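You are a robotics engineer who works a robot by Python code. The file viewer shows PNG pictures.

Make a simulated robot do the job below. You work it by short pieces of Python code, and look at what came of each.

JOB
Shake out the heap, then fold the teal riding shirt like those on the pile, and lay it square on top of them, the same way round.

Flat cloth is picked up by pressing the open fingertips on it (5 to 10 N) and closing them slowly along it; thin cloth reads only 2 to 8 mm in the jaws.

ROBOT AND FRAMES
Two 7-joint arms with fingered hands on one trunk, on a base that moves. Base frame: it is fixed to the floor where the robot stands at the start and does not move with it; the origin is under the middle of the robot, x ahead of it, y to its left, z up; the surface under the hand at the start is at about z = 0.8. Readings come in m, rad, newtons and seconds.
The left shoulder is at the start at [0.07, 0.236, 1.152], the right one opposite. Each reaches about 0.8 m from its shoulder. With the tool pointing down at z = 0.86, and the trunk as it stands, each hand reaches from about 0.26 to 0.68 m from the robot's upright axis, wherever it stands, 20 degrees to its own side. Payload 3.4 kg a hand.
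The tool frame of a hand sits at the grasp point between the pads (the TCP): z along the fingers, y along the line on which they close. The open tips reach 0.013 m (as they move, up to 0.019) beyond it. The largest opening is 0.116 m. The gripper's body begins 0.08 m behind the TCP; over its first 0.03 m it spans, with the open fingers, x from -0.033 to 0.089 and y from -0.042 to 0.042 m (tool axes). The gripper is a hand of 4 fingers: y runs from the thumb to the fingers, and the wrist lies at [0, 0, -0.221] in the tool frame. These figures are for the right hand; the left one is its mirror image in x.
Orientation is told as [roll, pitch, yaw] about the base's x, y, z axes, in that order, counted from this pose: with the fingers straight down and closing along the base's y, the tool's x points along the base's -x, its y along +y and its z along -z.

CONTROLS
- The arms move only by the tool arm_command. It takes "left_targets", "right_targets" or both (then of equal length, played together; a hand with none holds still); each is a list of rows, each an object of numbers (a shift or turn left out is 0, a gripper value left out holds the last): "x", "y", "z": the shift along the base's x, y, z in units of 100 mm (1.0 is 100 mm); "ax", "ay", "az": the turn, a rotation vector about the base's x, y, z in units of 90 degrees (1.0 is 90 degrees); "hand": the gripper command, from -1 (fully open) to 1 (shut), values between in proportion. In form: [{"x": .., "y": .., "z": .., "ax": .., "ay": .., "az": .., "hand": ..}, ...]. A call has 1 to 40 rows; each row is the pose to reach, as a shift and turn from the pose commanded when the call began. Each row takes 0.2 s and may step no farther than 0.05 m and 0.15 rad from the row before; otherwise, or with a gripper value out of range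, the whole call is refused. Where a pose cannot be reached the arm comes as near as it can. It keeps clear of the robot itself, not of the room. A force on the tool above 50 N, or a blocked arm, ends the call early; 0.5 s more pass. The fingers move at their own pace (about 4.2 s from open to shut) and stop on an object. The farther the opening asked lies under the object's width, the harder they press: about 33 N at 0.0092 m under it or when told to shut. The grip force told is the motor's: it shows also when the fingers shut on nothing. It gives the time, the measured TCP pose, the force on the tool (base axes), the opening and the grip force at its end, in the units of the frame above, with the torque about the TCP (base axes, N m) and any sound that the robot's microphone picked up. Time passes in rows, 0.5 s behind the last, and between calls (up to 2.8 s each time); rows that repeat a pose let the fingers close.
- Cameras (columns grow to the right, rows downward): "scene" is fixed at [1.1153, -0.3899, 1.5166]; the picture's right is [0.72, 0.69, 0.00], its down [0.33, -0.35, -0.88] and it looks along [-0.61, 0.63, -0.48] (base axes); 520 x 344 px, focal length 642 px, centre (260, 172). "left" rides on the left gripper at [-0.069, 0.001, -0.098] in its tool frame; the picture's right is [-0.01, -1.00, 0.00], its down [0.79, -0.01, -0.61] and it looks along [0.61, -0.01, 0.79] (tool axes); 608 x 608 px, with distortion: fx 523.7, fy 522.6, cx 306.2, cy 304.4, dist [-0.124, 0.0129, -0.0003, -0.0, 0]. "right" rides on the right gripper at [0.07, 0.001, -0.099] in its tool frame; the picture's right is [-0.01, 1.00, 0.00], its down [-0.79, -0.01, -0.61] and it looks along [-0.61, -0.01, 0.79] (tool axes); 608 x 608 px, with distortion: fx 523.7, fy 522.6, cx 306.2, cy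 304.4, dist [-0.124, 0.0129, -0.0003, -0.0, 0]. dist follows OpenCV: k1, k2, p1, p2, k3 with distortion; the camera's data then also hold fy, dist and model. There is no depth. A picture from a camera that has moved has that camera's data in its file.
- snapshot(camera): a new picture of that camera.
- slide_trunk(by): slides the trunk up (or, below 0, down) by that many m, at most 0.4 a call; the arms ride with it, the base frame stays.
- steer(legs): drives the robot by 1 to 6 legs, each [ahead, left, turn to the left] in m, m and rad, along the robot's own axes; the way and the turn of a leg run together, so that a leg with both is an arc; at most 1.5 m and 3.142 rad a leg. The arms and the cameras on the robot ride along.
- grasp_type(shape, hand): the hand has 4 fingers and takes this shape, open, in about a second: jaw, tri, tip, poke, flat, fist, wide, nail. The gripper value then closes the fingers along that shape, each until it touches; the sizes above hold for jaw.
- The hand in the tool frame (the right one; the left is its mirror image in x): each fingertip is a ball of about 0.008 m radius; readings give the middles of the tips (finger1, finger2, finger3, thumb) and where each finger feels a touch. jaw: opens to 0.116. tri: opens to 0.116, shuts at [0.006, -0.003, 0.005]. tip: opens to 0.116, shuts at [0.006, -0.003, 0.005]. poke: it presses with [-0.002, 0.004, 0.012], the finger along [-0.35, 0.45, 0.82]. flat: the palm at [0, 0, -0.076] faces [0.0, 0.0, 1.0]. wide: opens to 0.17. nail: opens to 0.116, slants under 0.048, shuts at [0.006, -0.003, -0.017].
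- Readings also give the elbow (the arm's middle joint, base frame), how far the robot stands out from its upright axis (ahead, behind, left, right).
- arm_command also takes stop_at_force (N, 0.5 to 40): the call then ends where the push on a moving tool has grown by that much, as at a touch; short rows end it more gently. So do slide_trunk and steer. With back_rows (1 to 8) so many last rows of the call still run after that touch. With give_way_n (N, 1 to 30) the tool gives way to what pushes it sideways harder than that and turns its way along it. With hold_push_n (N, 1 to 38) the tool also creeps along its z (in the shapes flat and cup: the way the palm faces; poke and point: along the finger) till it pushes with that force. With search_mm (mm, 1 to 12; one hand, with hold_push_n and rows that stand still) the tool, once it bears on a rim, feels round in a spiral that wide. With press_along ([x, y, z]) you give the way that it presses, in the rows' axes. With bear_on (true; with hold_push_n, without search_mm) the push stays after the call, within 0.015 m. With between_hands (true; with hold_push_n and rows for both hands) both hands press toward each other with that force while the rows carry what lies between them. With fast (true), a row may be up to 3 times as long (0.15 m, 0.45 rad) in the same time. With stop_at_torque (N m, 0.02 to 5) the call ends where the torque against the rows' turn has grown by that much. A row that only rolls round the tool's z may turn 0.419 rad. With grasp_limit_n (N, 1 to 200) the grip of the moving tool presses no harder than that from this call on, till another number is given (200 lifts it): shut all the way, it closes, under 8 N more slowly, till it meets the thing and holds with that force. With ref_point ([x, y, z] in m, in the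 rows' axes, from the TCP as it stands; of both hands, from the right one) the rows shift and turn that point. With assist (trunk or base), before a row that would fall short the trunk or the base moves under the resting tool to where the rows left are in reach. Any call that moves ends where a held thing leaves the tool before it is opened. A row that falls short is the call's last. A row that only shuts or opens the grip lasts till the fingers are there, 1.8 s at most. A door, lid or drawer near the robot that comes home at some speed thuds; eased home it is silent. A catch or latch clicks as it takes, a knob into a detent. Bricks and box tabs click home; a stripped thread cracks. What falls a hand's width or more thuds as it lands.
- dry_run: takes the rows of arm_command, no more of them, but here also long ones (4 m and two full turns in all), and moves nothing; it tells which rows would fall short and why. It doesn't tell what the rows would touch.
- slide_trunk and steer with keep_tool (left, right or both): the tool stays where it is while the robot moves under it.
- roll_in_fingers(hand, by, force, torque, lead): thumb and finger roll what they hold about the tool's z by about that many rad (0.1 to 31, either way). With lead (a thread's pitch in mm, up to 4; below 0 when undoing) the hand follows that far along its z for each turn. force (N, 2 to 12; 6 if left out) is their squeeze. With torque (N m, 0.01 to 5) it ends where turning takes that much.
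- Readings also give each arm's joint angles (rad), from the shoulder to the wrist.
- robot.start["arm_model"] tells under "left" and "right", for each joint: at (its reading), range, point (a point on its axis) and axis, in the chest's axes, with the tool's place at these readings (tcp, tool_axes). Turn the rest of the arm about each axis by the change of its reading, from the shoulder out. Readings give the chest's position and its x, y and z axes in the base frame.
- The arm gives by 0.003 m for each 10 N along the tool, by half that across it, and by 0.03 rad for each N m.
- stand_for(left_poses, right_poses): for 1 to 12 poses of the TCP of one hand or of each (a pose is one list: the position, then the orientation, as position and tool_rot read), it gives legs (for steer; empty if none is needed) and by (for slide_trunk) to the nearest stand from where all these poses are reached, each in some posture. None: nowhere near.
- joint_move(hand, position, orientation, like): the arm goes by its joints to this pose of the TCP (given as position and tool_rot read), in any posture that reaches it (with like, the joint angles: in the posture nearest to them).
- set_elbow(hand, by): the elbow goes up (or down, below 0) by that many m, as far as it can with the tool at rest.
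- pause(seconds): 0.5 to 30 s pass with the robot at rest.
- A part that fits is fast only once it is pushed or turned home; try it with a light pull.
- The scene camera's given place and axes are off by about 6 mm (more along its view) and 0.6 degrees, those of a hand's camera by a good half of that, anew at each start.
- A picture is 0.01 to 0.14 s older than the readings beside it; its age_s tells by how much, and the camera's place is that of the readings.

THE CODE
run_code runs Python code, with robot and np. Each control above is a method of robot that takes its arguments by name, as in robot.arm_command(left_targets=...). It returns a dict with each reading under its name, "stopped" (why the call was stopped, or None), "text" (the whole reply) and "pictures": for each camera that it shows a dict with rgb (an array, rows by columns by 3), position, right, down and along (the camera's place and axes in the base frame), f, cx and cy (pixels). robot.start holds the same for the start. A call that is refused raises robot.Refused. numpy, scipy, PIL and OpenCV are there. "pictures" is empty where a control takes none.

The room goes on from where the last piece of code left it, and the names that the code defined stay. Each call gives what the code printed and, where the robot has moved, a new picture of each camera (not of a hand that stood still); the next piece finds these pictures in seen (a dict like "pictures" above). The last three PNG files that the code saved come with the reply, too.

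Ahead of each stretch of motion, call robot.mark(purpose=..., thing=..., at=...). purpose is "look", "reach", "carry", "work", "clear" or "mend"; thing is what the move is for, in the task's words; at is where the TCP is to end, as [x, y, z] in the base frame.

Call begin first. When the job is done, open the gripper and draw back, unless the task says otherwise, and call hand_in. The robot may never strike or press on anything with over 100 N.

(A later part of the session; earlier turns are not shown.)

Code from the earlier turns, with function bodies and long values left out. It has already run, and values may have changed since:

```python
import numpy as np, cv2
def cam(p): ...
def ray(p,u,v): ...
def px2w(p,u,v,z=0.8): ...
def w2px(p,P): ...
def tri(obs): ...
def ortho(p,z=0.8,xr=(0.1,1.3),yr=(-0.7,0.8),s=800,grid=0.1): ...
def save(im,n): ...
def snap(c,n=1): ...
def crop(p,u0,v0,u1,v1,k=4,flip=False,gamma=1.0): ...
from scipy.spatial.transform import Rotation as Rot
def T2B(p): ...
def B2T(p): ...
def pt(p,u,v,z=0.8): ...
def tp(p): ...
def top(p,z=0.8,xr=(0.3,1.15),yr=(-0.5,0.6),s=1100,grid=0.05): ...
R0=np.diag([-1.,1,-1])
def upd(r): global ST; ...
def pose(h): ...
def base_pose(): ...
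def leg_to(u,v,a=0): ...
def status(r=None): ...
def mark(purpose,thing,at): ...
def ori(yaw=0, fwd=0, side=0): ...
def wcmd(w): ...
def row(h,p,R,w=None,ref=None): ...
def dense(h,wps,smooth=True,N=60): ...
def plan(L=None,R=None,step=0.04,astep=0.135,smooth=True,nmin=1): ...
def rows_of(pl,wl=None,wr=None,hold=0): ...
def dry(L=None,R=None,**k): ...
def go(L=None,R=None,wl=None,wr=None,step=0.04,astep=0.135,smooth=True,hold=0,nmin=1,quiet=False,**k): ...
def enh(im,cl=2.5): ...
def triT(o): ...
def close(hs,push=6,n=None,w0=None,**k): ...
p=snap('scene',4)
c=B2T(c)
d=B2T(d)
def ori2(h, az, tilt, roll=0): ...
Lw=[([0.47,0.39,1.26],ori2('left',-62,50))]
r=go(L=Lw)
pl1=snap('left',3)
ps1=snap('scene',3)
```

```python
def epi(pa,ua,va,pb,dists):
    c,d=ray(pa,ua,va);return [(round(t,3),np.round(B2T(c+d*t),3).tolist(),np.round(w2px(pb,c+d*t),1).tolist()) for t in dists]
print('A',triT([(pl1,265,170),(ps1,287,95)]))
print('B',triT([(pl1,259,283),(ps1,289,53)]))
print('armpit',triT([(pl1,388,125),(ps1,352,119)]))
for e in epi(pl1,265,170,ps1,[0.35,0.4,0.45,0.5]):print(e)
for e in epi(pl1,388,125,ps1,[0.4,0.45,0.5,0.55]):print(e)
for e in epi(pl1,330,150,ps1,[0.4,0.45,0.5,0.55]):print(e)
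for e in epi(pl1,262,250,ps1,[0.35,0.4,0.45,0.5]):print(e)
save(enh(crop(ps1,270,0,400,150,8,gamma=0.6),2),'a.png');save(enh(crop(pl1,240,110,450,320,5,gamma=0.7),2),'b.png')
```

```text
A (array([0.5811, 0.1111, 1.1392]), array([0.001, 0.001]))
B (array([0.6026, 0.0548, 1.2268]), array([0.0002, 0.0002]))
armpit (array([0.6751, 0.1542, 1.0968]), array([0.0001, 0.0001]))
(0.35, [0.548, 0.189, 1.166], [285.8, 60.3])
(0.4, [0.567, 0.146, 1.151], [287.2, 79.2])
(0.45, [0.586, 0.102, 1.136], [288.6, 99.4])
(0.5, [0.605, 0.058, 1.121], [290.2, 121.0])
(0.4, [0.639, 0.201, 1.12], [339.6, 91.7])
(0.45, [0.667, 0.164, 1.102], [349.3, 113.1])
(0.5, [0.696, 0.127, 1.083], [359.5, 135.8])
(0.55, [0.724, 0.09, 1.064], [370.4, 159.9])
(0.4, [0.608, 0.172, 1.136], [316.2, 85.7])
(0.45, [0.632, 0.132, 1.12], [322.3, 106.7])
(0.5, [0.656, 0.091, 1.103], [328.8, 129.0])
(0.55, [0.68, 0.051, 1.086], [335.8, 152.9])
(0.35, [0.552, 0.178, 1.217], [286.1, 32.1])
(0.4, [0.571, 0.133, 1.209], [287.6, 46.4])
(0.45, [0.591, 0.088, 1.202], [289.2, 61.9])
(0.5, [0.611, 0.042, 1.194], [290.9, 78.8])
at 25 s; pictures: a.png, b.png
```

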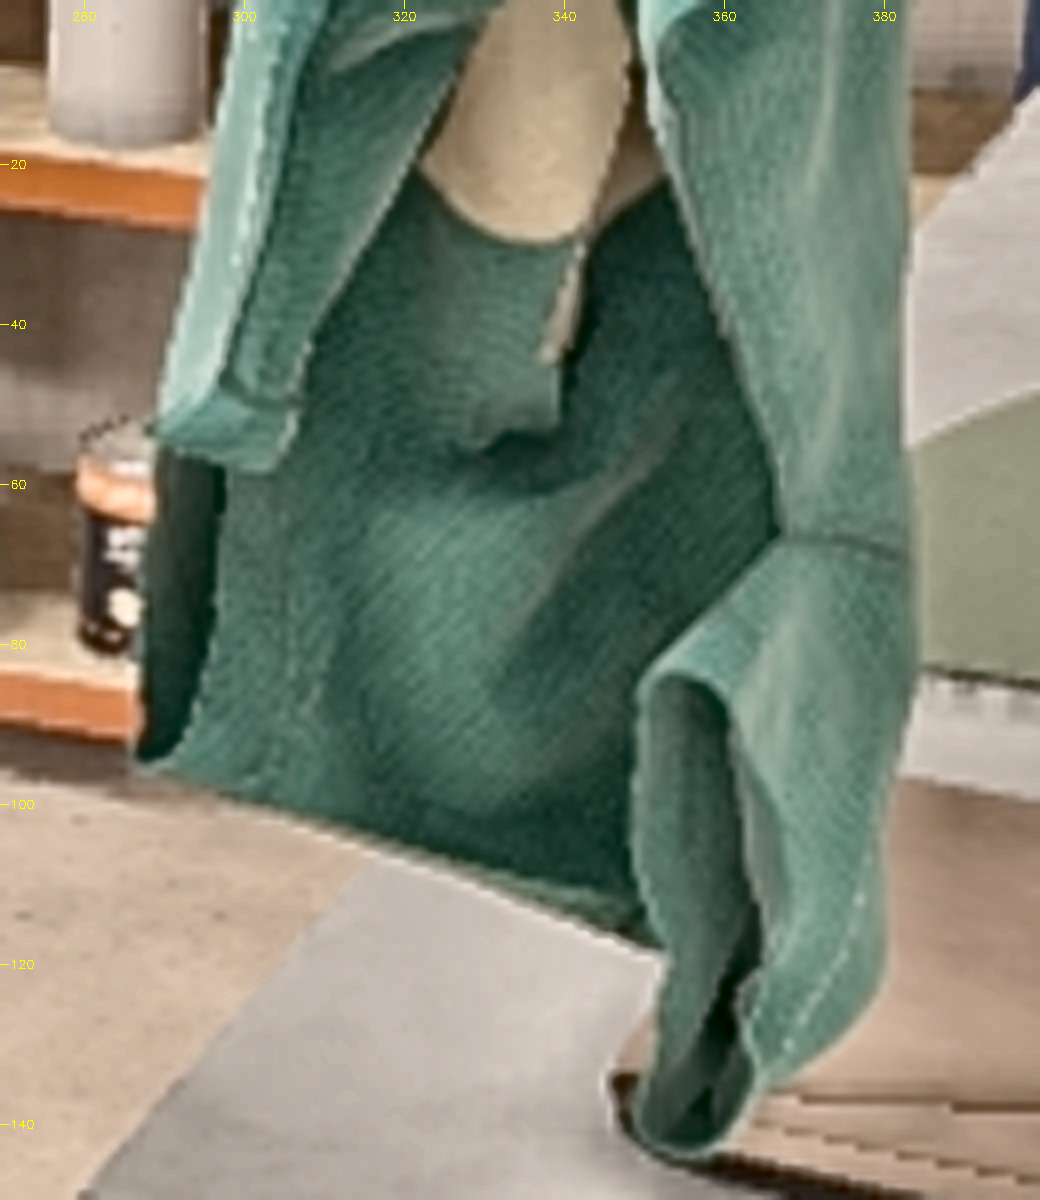

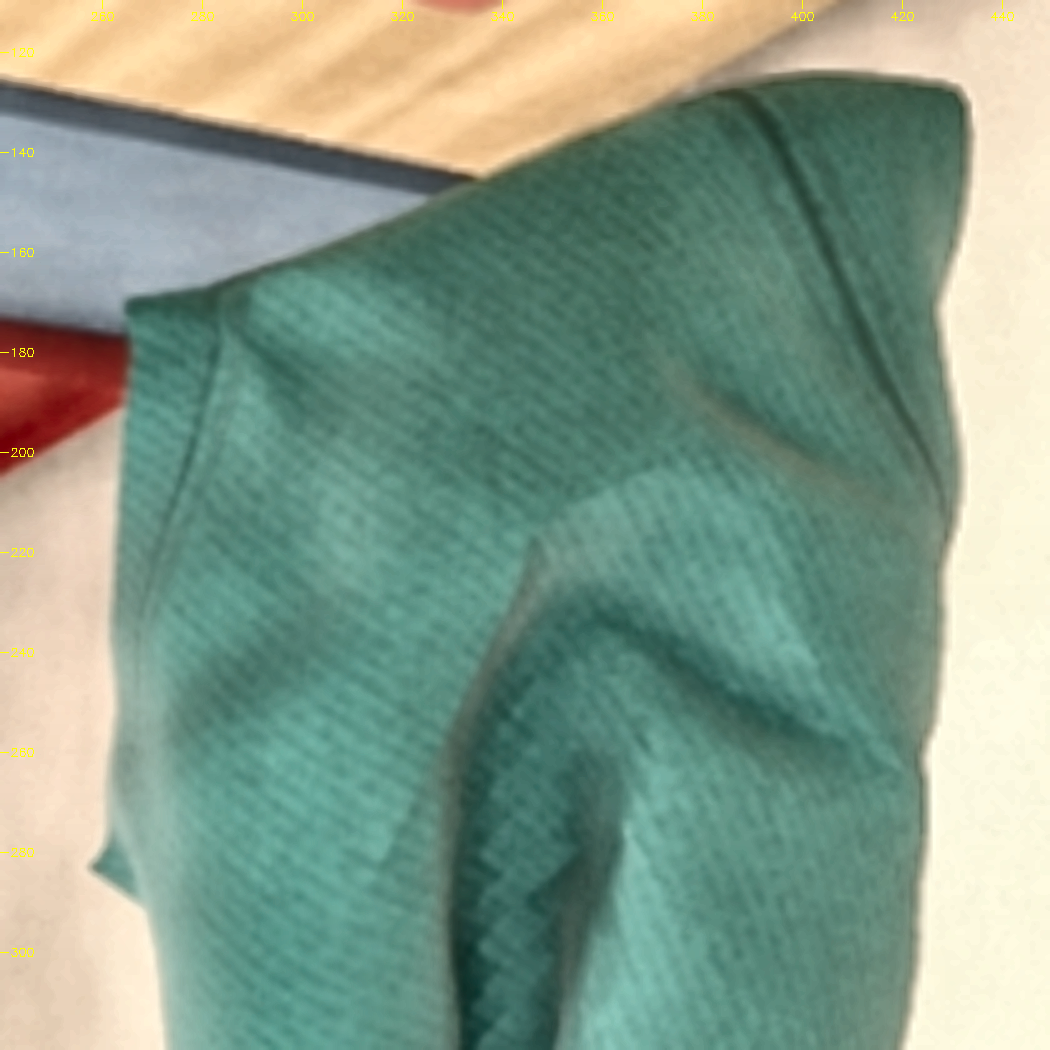

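```python
pl1=snap('left',8)
save(enh(crop(pl1,230,330,420,550,6,gamma=0.7),2)[::-1,::-1],'a.png');save(enh(crop(pl1,240,110,450,340,6,gamma=0.7),3)[::-1,::-1],'b.png')
p=snap('right',4);save(enh(crop(p,50,0,520,420,3,gamma=0.7),2)[::-1,::-1],'c.png')
```

```text
at 25 s; pictures: a.png, b.png, c.png
```

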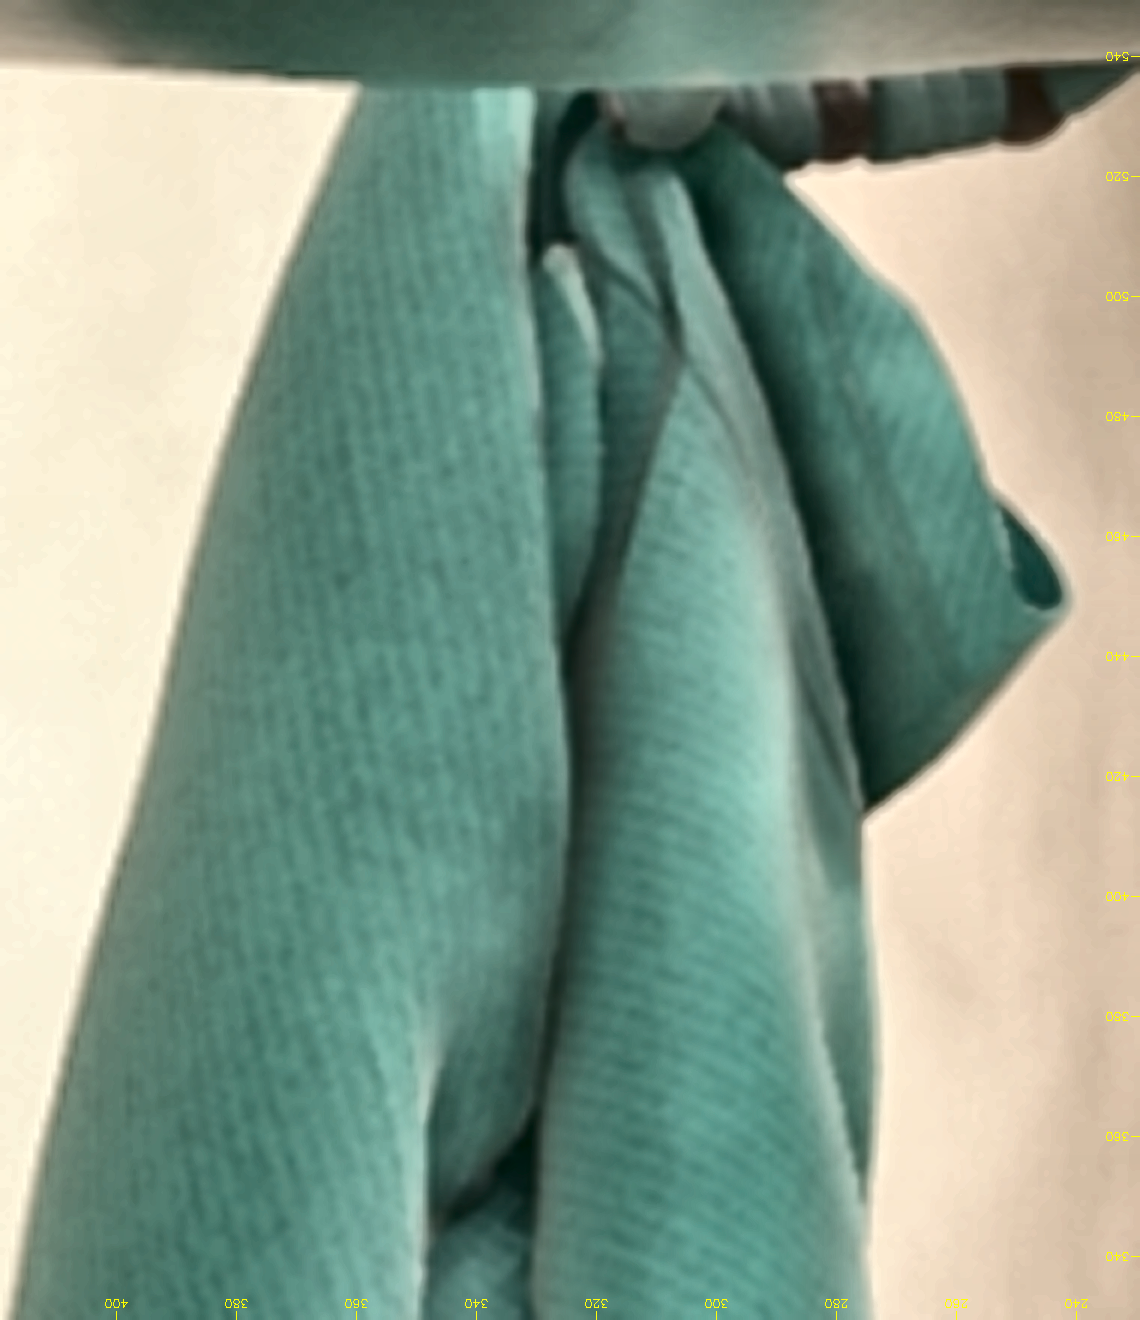

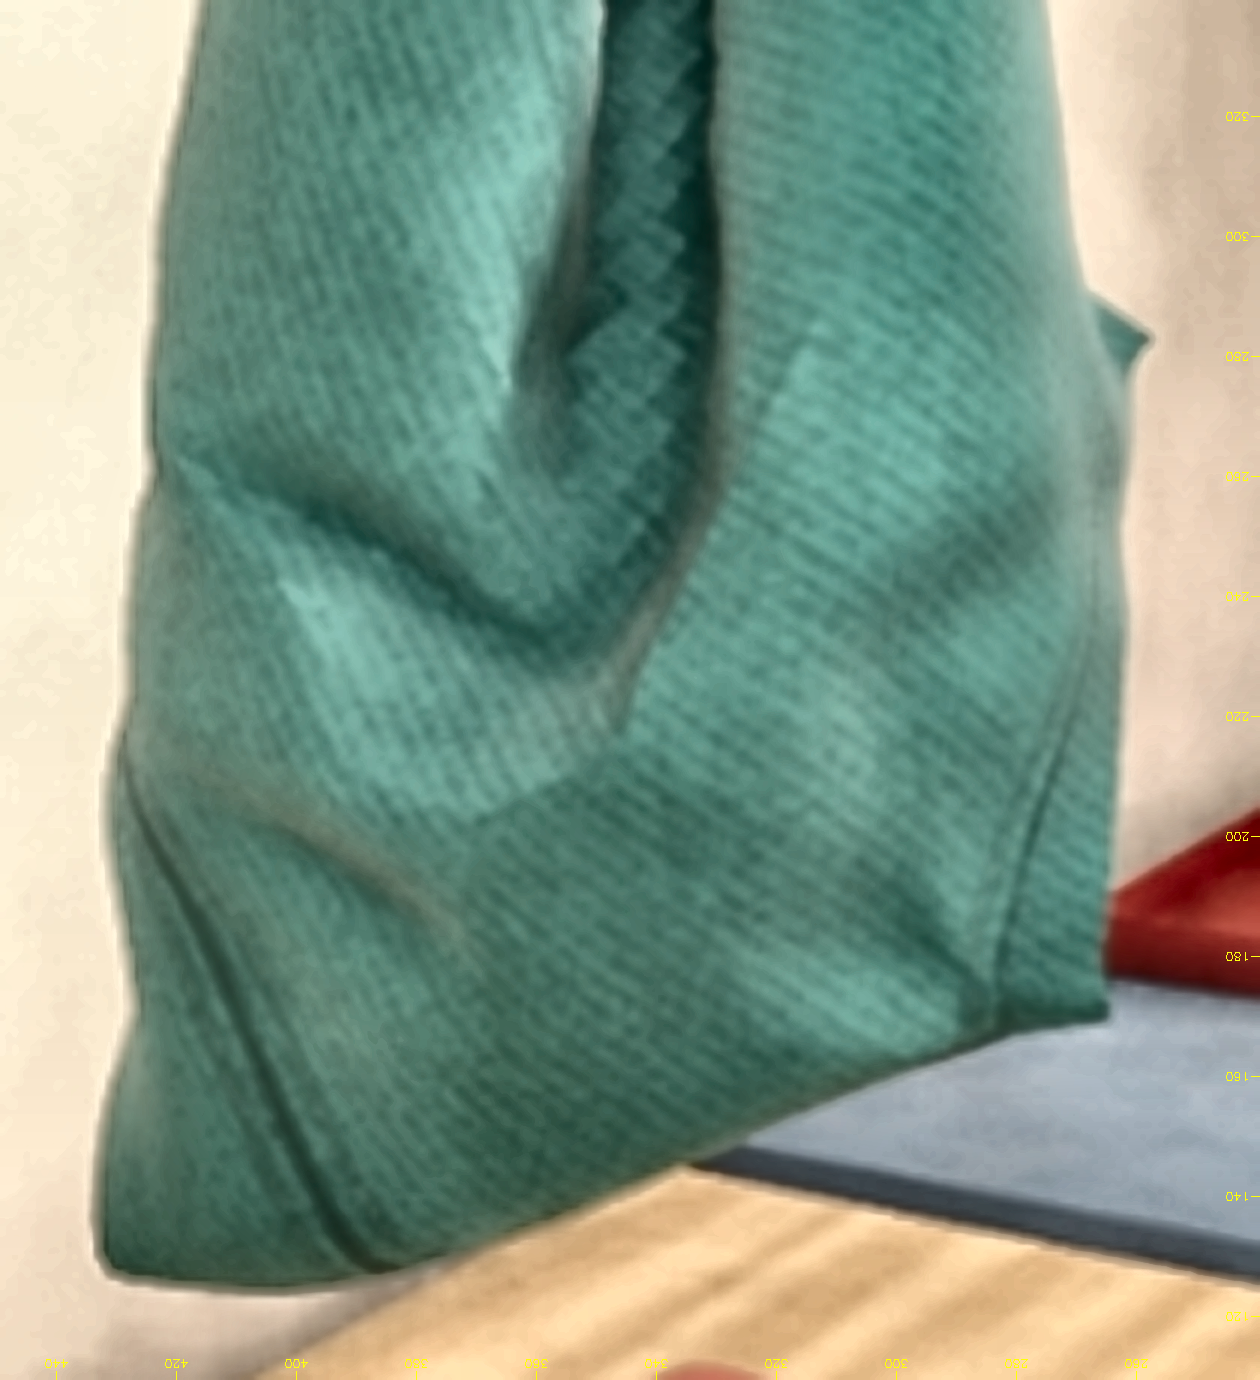

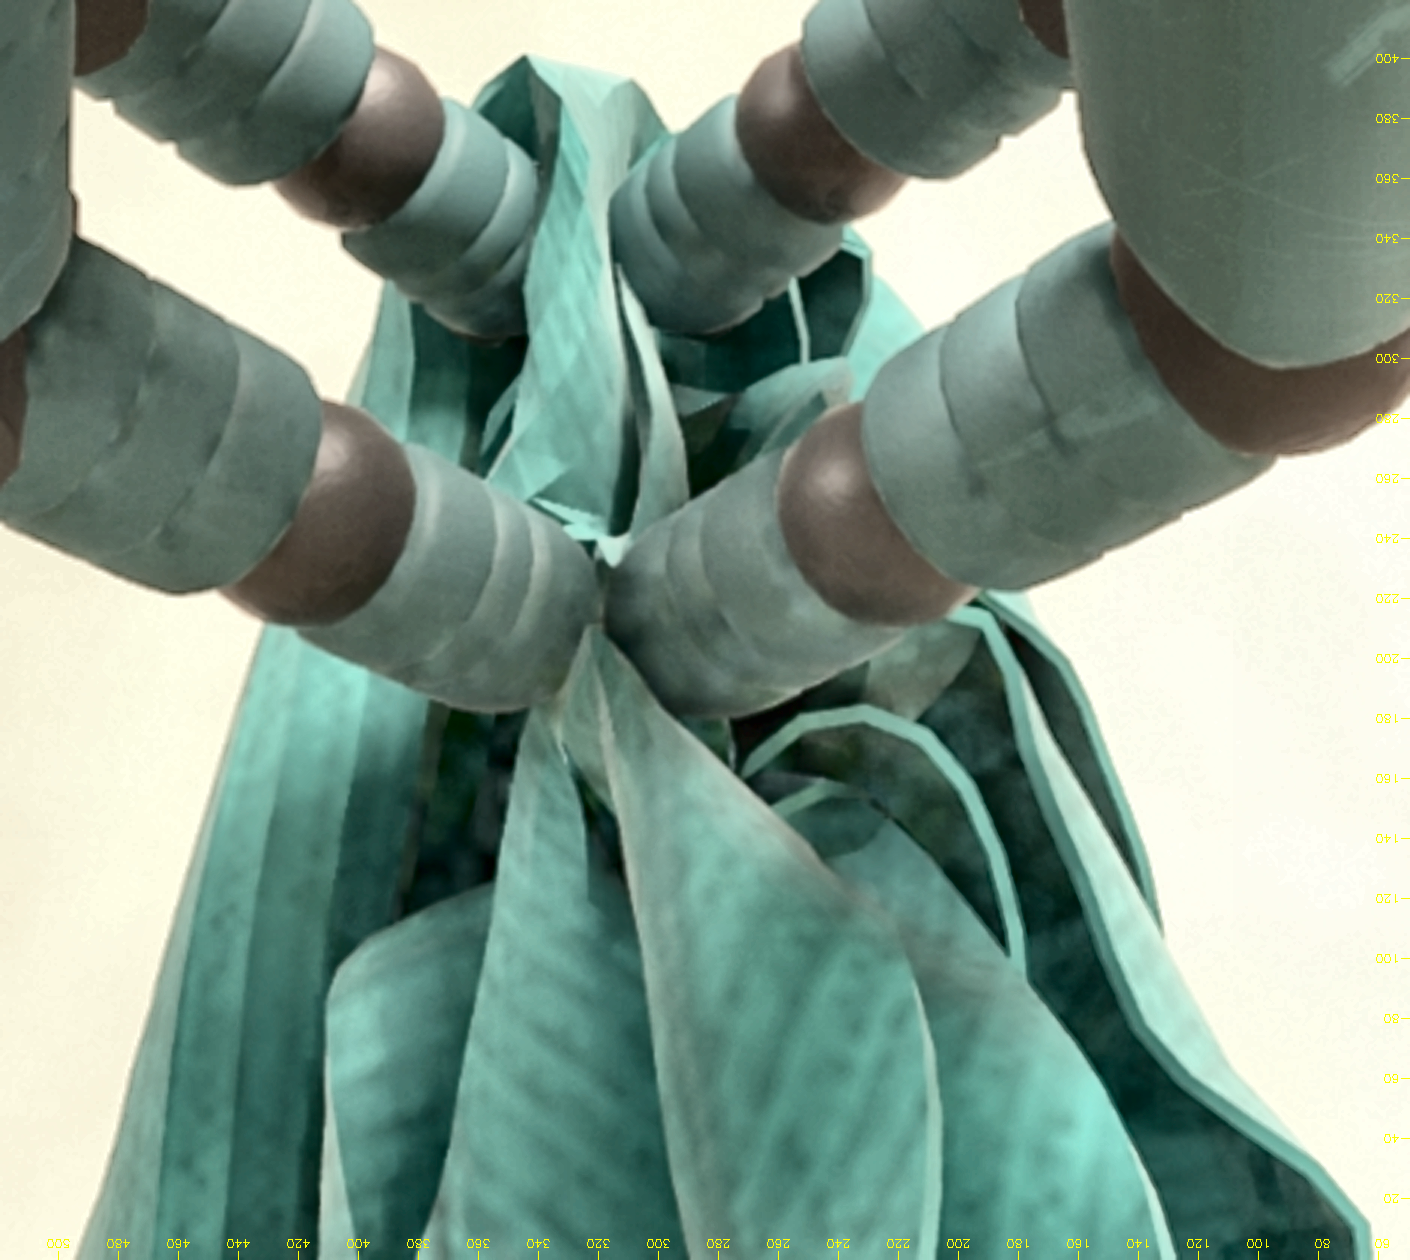

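```python
print(triT([(pl1,430,210),(ps1,382,67)]))
Rw=[([0.56,0.06,1.33],ori(-45,50)),([0.51,0.04,1.19],ori(-80,30)),([0.58,0.07,1.06],ori(-80,30)),([0.70,0.12,0.93],ori(-80,30)),([0.79,0.15,0.86],ori(-80,30))]
dry(R=Rw)
```

```text
(array([0.7054, 0.1777, 1.1752]), array([0.0066, 0.0066]))
23 rows: every row is in reach
right fingertips at the last pose, as now bent (base frame): [[0.68, 0.442, 0.861], [0.701, 0.411, 0.863], [0.688, 0.402, 0.856], [0.668, 0.435, 0.852]]
at 25 s; pictures: scene
```

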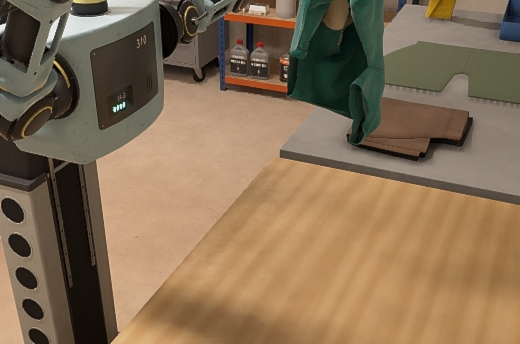

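```python
mark('work','drape the teal riding shirt on the table',[0.51,0.04,1.2])
r=go(R=[([0.56,0.06,1.34],ori(-45,50)),([0.51,0.04,1.205],ori(-80,30))],L=[([0.49,0.385,1.19],ori2('left',-72,38)),([0.51,0.38,1.12],ori2('left',-82,25))],step=0.03,astep=0.11)
```

```text
t 28.7 base [0.149 0.121 0.013] chest z 1.1513
left [0.5094 0.3794 1.1202] z [ 0.06 -0.42 -0.9 ] y [-0.99 -0.14  0.  ] F [-1.   0.6  0.7] w 0.1158 gf 0.0 q [-0.17, 1.78, 0.66, 2.09, -0.83, 1.54, 0.84]
right [0.509  0.0393 1.2045] z [ 0.5  -0.01 -0.87] y [0.85 0.17 0.49] F [ 0.6 -1.8 -0.5] w 0.0122 gf 32.3 q [2.37, 0.67, -1.42, 2.12, 1.93, -1.74, 1.32]
at 29 s; pictures: scene, right, left
```

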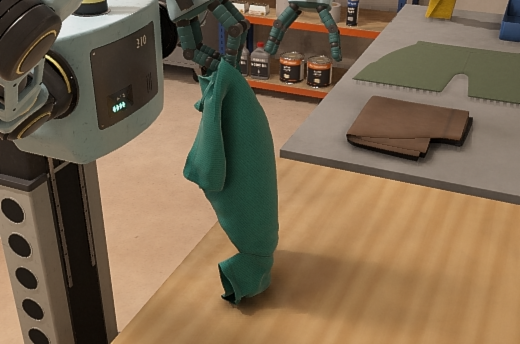

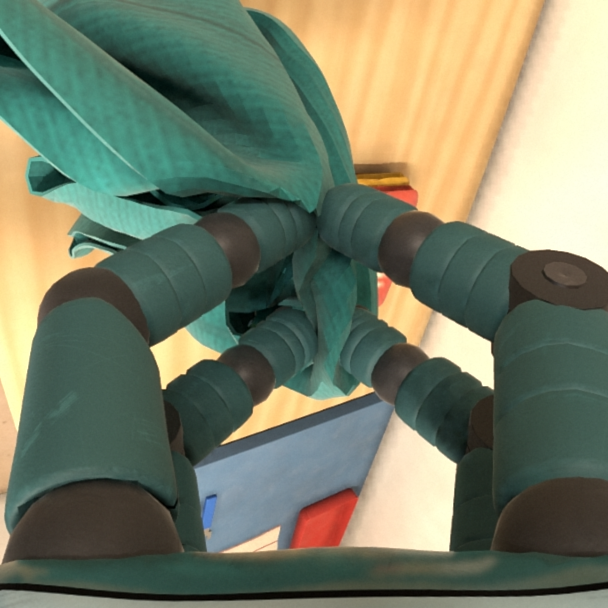

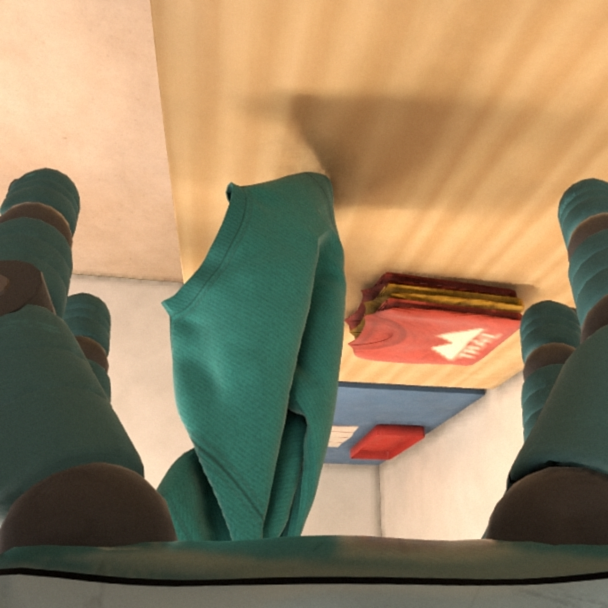

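```python
pl2=snap('left',3);ps2=snap('scene',3)
for nm,q in dict(A=(231,187),B=(165,303),S2=(192,447),S1=(325,175)).items():
    c,d=ray(pl2,*q);c=B2T(c);d=B2T(d);print(nm,[np.round(c+d*(v-c[1])/d[1],3).tolist() for v in(0.08,0.04,0.0)])
Rw=[([0.62,0.04,1.25],ori(-160,30))];Lw=[([0.51,0.33,1.20],ori2('left',-65,50))]
dry(R=Rw,L=Lw)
save(enh(crop(pl2,140,160,360,550,3,gamma=0.7),2)[::-1,::-1],'a.png')
```

```text
A [[0.479, 0.08, 0.845], [0.478, 0.04, 0.812], [0.476, 0.0, 0.779]]
B [[0.433, 0.08, 0.977], [0.427, 0.04, 0.957], [0.421, 0.0, 0.937]]
S2 [[0.468, 0.08, 1.097], [0.465, 0.04, 1.089], [0.462, 0.0, 1.08]]
S1 [[0.573, 0.08, 0.818], [0.58, 0.04, 0.782], [0.588, 0.0, 0.746]]
11 rows: every row is in reach
left fingertips at the last pose, as now bent (base frame): [[0.306, 0.45, 1.182], [0.324, 0.433, 1.211], [0.415, 0.528, 1.211], [0.398, 0.545, 1.182]]
right fingertips at the last pose, as now bent (base frame): [[0.581, 0.267, 1.26], [0.559, 0.242, 1.24], [0.549, 0.255, 1.238], [0.572, 0.278, 1.256]]
at 31 s; pictures: scene, a.png
```

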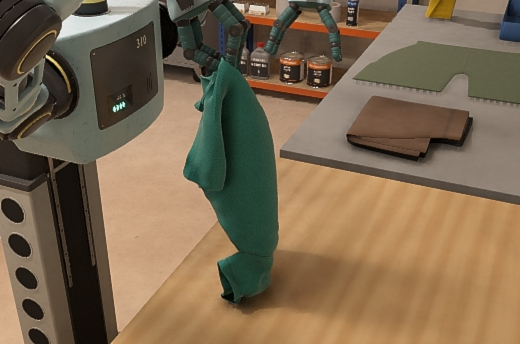

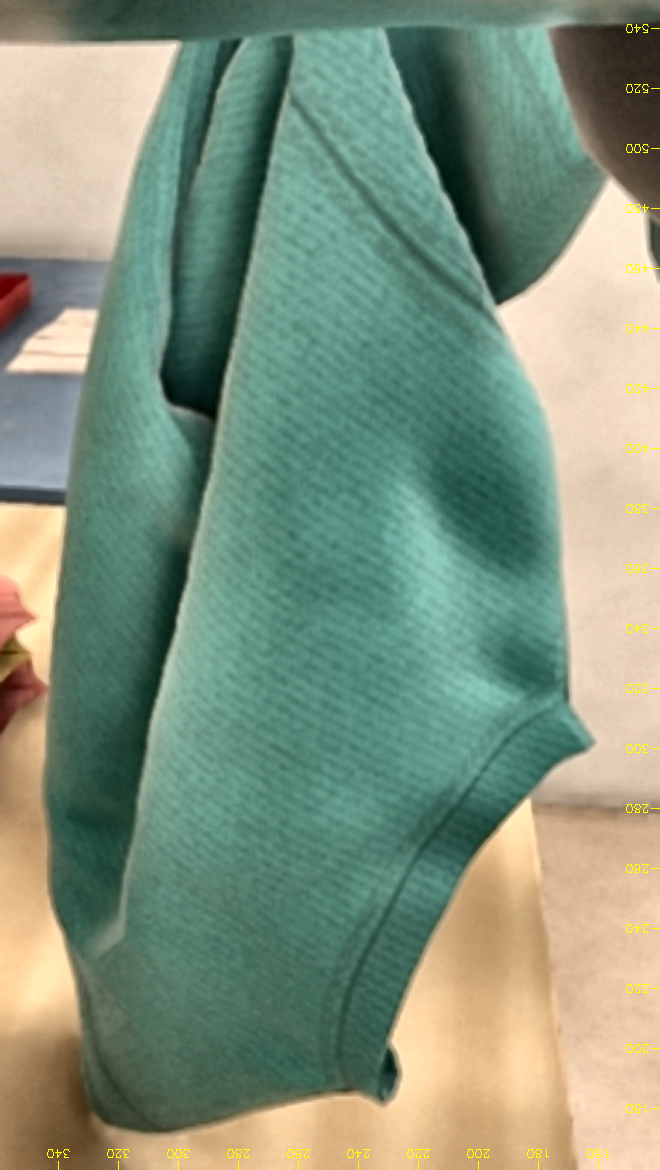

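```python
mark('reach','left shoulder of the teal riding shirt',[0.51,0.33,1.20])
r=go(R=Rw,L=Lw,step=0.03,astep=0.11,hold=3)
pl3=snap('left',3);ps3=snap('scene',3)
save(enh(crop(pl3,150,60,470,550,2.5,gamma=0.7),2)[::-1,::-1],'a.png');save(enh(crop(ps3,240,20,420,320,4,gamma=0.6),2),'b.png')
```

```text
t 33.9 base [0.149 0.121 0.013] chest z 1.152
left [0.5101 0.3301 1.2002] z [ 0.32 -0.7  -0.64] y [-0.91 -0.42 -0.  ] F [-1.5  1.6 -0.2] w 0.1158 gf 0.1 q [-0.01, 1.57, 0.73, 2.2, -0.8, 1.31, 1.24]
right [0.6207 0.0409 1.2508] z [ 0.5   0.   -0.87] y [ 0.3  -0.94  0.17] F [ 0.  -1.9 -1.4] w 0.0118 gf 33.0 q [2.4, 0.54, -1.61, 1.66, 1.84, -1.66, 2.36]
at 36 s; pictures: scene, right, left, a.png, b.png
```

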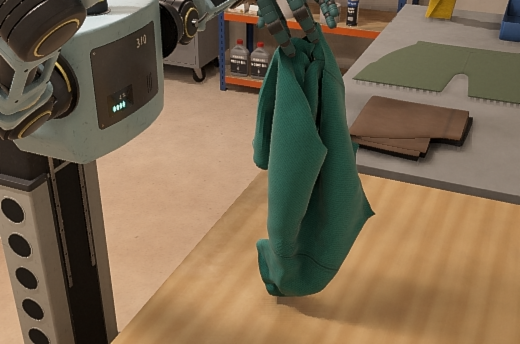

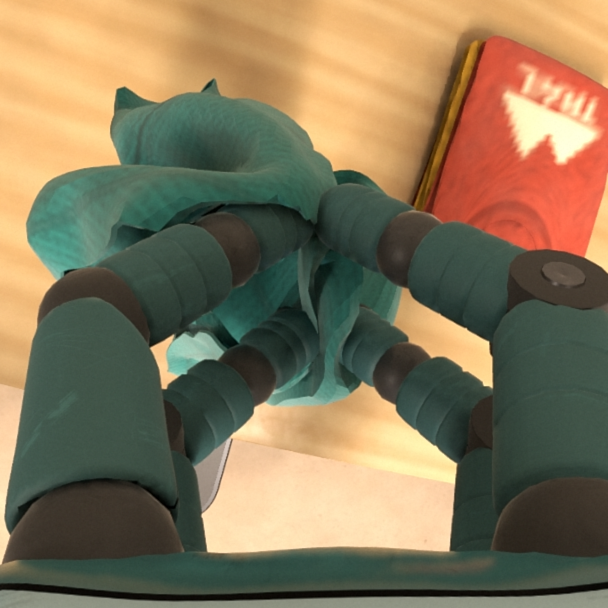

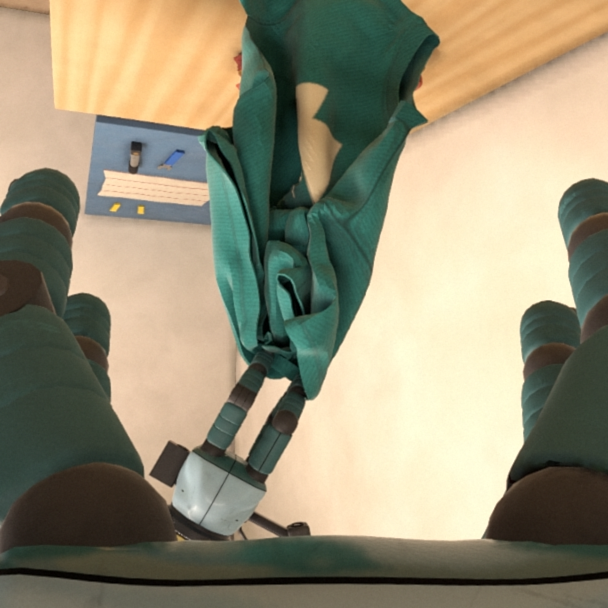

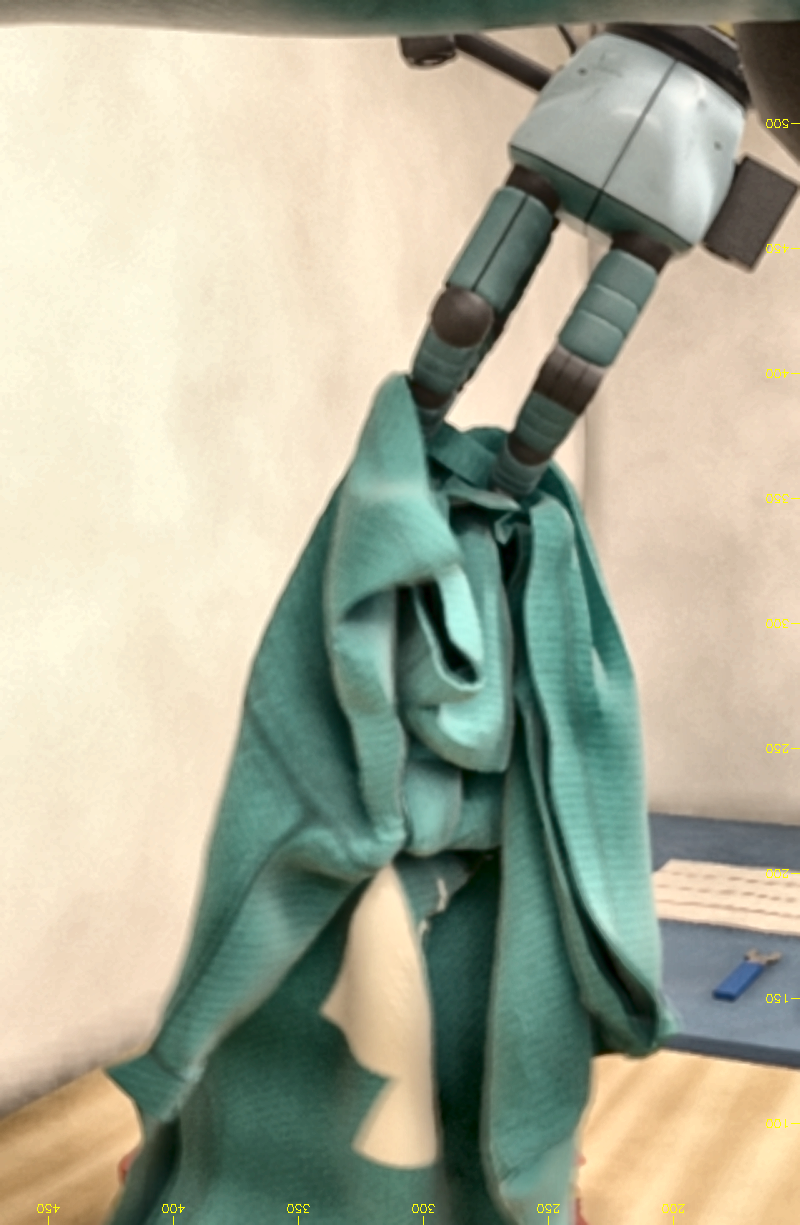

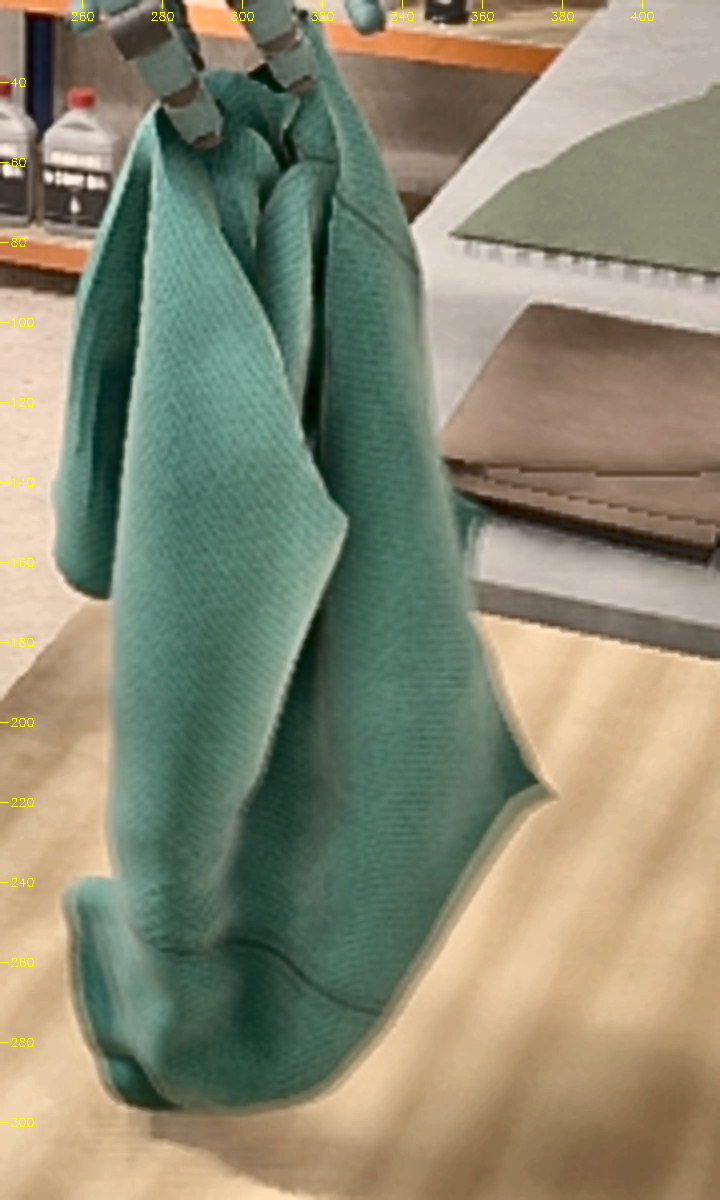

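```python
pl3=snap('left',3);ps3=snap('scene',3);pr3=snap('right',3)
save(enh(crop(pl3,260,20,460,410,3.5,gamma=0.7),2),'a.png');save(enh(crop(ps3,280,20,400,240,6,gamma=0.6),2),'b.png');save(enh(crop(pr3,0,50,350,400,3.5,gamma=0.7),2),'c.png')
```

```text
at 37 s; pictures: a.png, b.png, c.png
```

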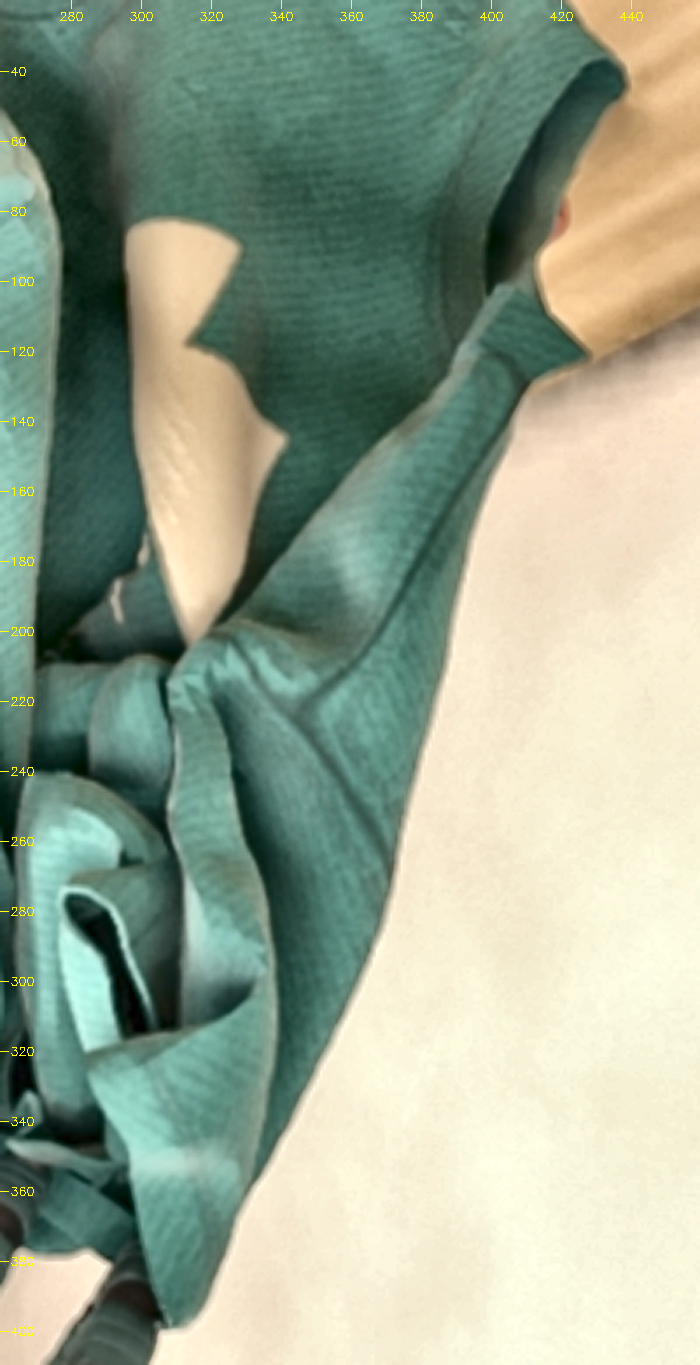

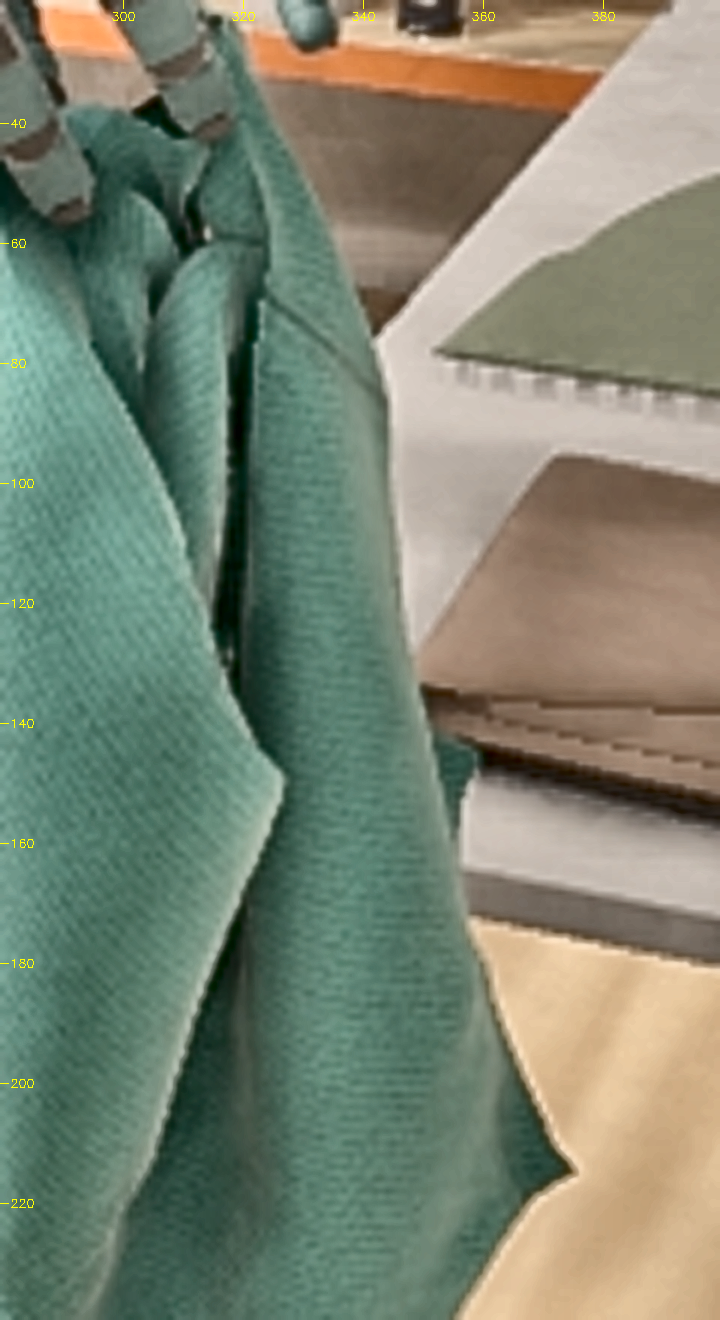

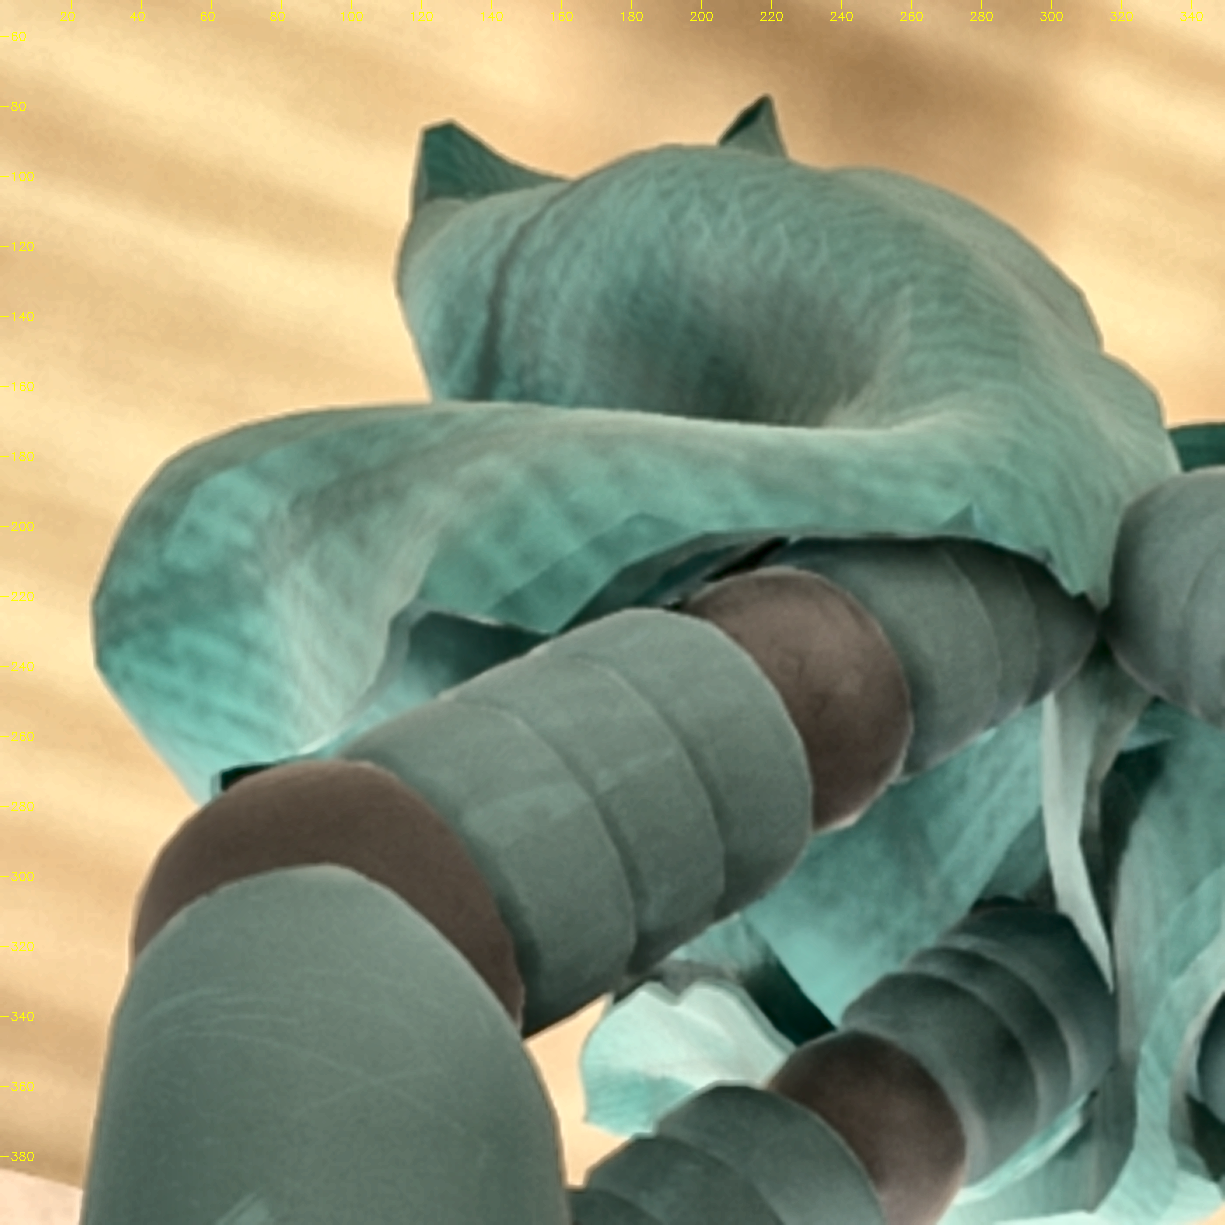

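```python
print('B',triT([(pl3,428,122),(pr3,125,85),(ps3,358,143)]))
print('A',triT([(pl3,438,43),(pr3,219,77),(ps3,375,215)]))
print('seam',triT([(pl3,371,270),(pr3,160,101),(ps3,344,86)]))
for nm,q in dict(S2=(345,222),edge=(312,212),mid=(375,185),sl=(335,290)).items():
    print(nm)
    for e in epi(pl3,*q,pr3,[0.36,0.38,0.4,0.42,0.44]):print('  ',e)
```

```text
B (array([0.6915, 0.1407, 1.0602]), array([0.0053, 0.0059, 0.003 ]))
A (array([0.7381, 0.0989, 0.9625]), array([0.0055, 0.0057, 0.0014]))
seam (array([0.6699, 0.1008, 1.1672]), array([0.0033, 0.0057, 0.0045]))
S2
   (0.36, [0.633, 0.131, 1.137], [67.0, 167.3])
   (0.38, [0.643, 0.114, 1.133], [114.7, 158.1])
   (0.4, [0.652, 0.097, 1.129], [160.8, 149.6])
   (0.42, [0.662, 0.08, 1.125], [205.0, 141.8])
   (0.44, [0.672, 0.063, 1.121], [247.3, 134.7])
edge
   (0.36, [0.613, 0.122, 1.131], [79.5, 220.8])
   (0.38, [0.621, 0.105, 1.126], [125.8, 213.7])
   (0.4, [0.629, 0.087, 1.122], [170.3, 207.1])
   (0.42, [0.638, 0.069, 1.117], [212.9, 201.0])
   (0.44, [0.646, 0.052, 1.113], [253.6, 195.4])
mid
   (0.36, [0.648, 0.147, 1.113], [57.3, 132.9])
   (0.38, [0.658, 0.13, 1.108], [100.3, 123.5])
   (0.4, [0.668, 0.114, 1.103], [141.5, 114.8])
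   (0.42, [0.679, 0.098, 1.097], [181.0, 106.8])
   (0.44, [0.689, 0.082, 1.092], [218.7, 99.5])
sl
   (0.36, [0.63, 0.122, 1.183], [52.4, 168.6])
   (0.38, [0.64, 0.105, 1.182], [111.8, 157.0])
   (0.4, [0.649, 0.087, 1.18], [170.2, 146.2])
   (0.42, [0.659, 0.07, 1.179], [227.2, 136.2])
   (0.44, [0.668, 0.052, 1.177], [282.1, 127.2])
at 37 s; pictures: none, as the robot has not moved
```

```python
def frame(z,x):
    z=np.array(z,float);z/=np.linalg.norm(z);x=np.array(x,float);x-=z*(x@z);x/=np.linalg.norm(x);return np.stack([x,np.cross(z,x),z],1)
RL=frame([0.33,-0.908,-0.259],[-0.36,-0.33,0.75]);GL=np.array([0.663,0.096,1.112])
Lw=[(GL-0.085*RL[:,2],RL)]
dry(L=Lw+[(GL,RL)])
mark('reach','left shoulder of the teal riding shirt',GL)
r=go(L=Lw,wl=0.07,step=0.03,astep=0.11)
def overlay(p,pts,im=None):
    im=p['rgb'].copy() if im is None else im
    for q in pts:
        u,v=w2px(p,T2B(q));cv2.circle(im,(int(round(u)),int(round(v))),4,(255,0,0),1)
    return im
def tips(G,R,w): return [G+R@np.array([a,b*(w/2+0.008),0.005]) for a in(-0.019,0.019) for b in(-1,1)]
pl4=snap('left',2)
save(cv2.resize(overlay(pl4,tips(GL,RL,0.07)+[GL]),None,fx=2,fy=2,interpolation=cv2.INTER_CUBIC),'a.png')
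```

```text
8 rows: every row is in reach
left fingertips at the last pose, as now bent (base frame): [[0.544, 0.302, 1.062], [0.535, 0.283, 1.094], [0.632, 0.345, 1.158], [0.641, 0.364, 1.126]]
t 38.9 base [0.149 0.121 0.013] chest z 1.1506
left [0.6348 0.1732 1.1343] z [ 0.34 -0.91 -0.26] y [-0.86 -0.18 -0.48] F [-1.7  2.8 -0.3] w 0.0707 gf 0.1 q [-1.02, 2.05, 1.09, 2.09, -0.3, 0.34, -0.06]
right [0.6203 0.0401 1.2502] z [ 0.5   0.01 -0.86] y [ 0.3  -0.94  0.17] F [-0.1 -2.  -1.2] w 0.0118 gf 32.7 q [2.4, 0.54, -1.61, 1.66, 1.84, -1.66, 2.36]
at 40 s; pictures: scene, left, a.png
```

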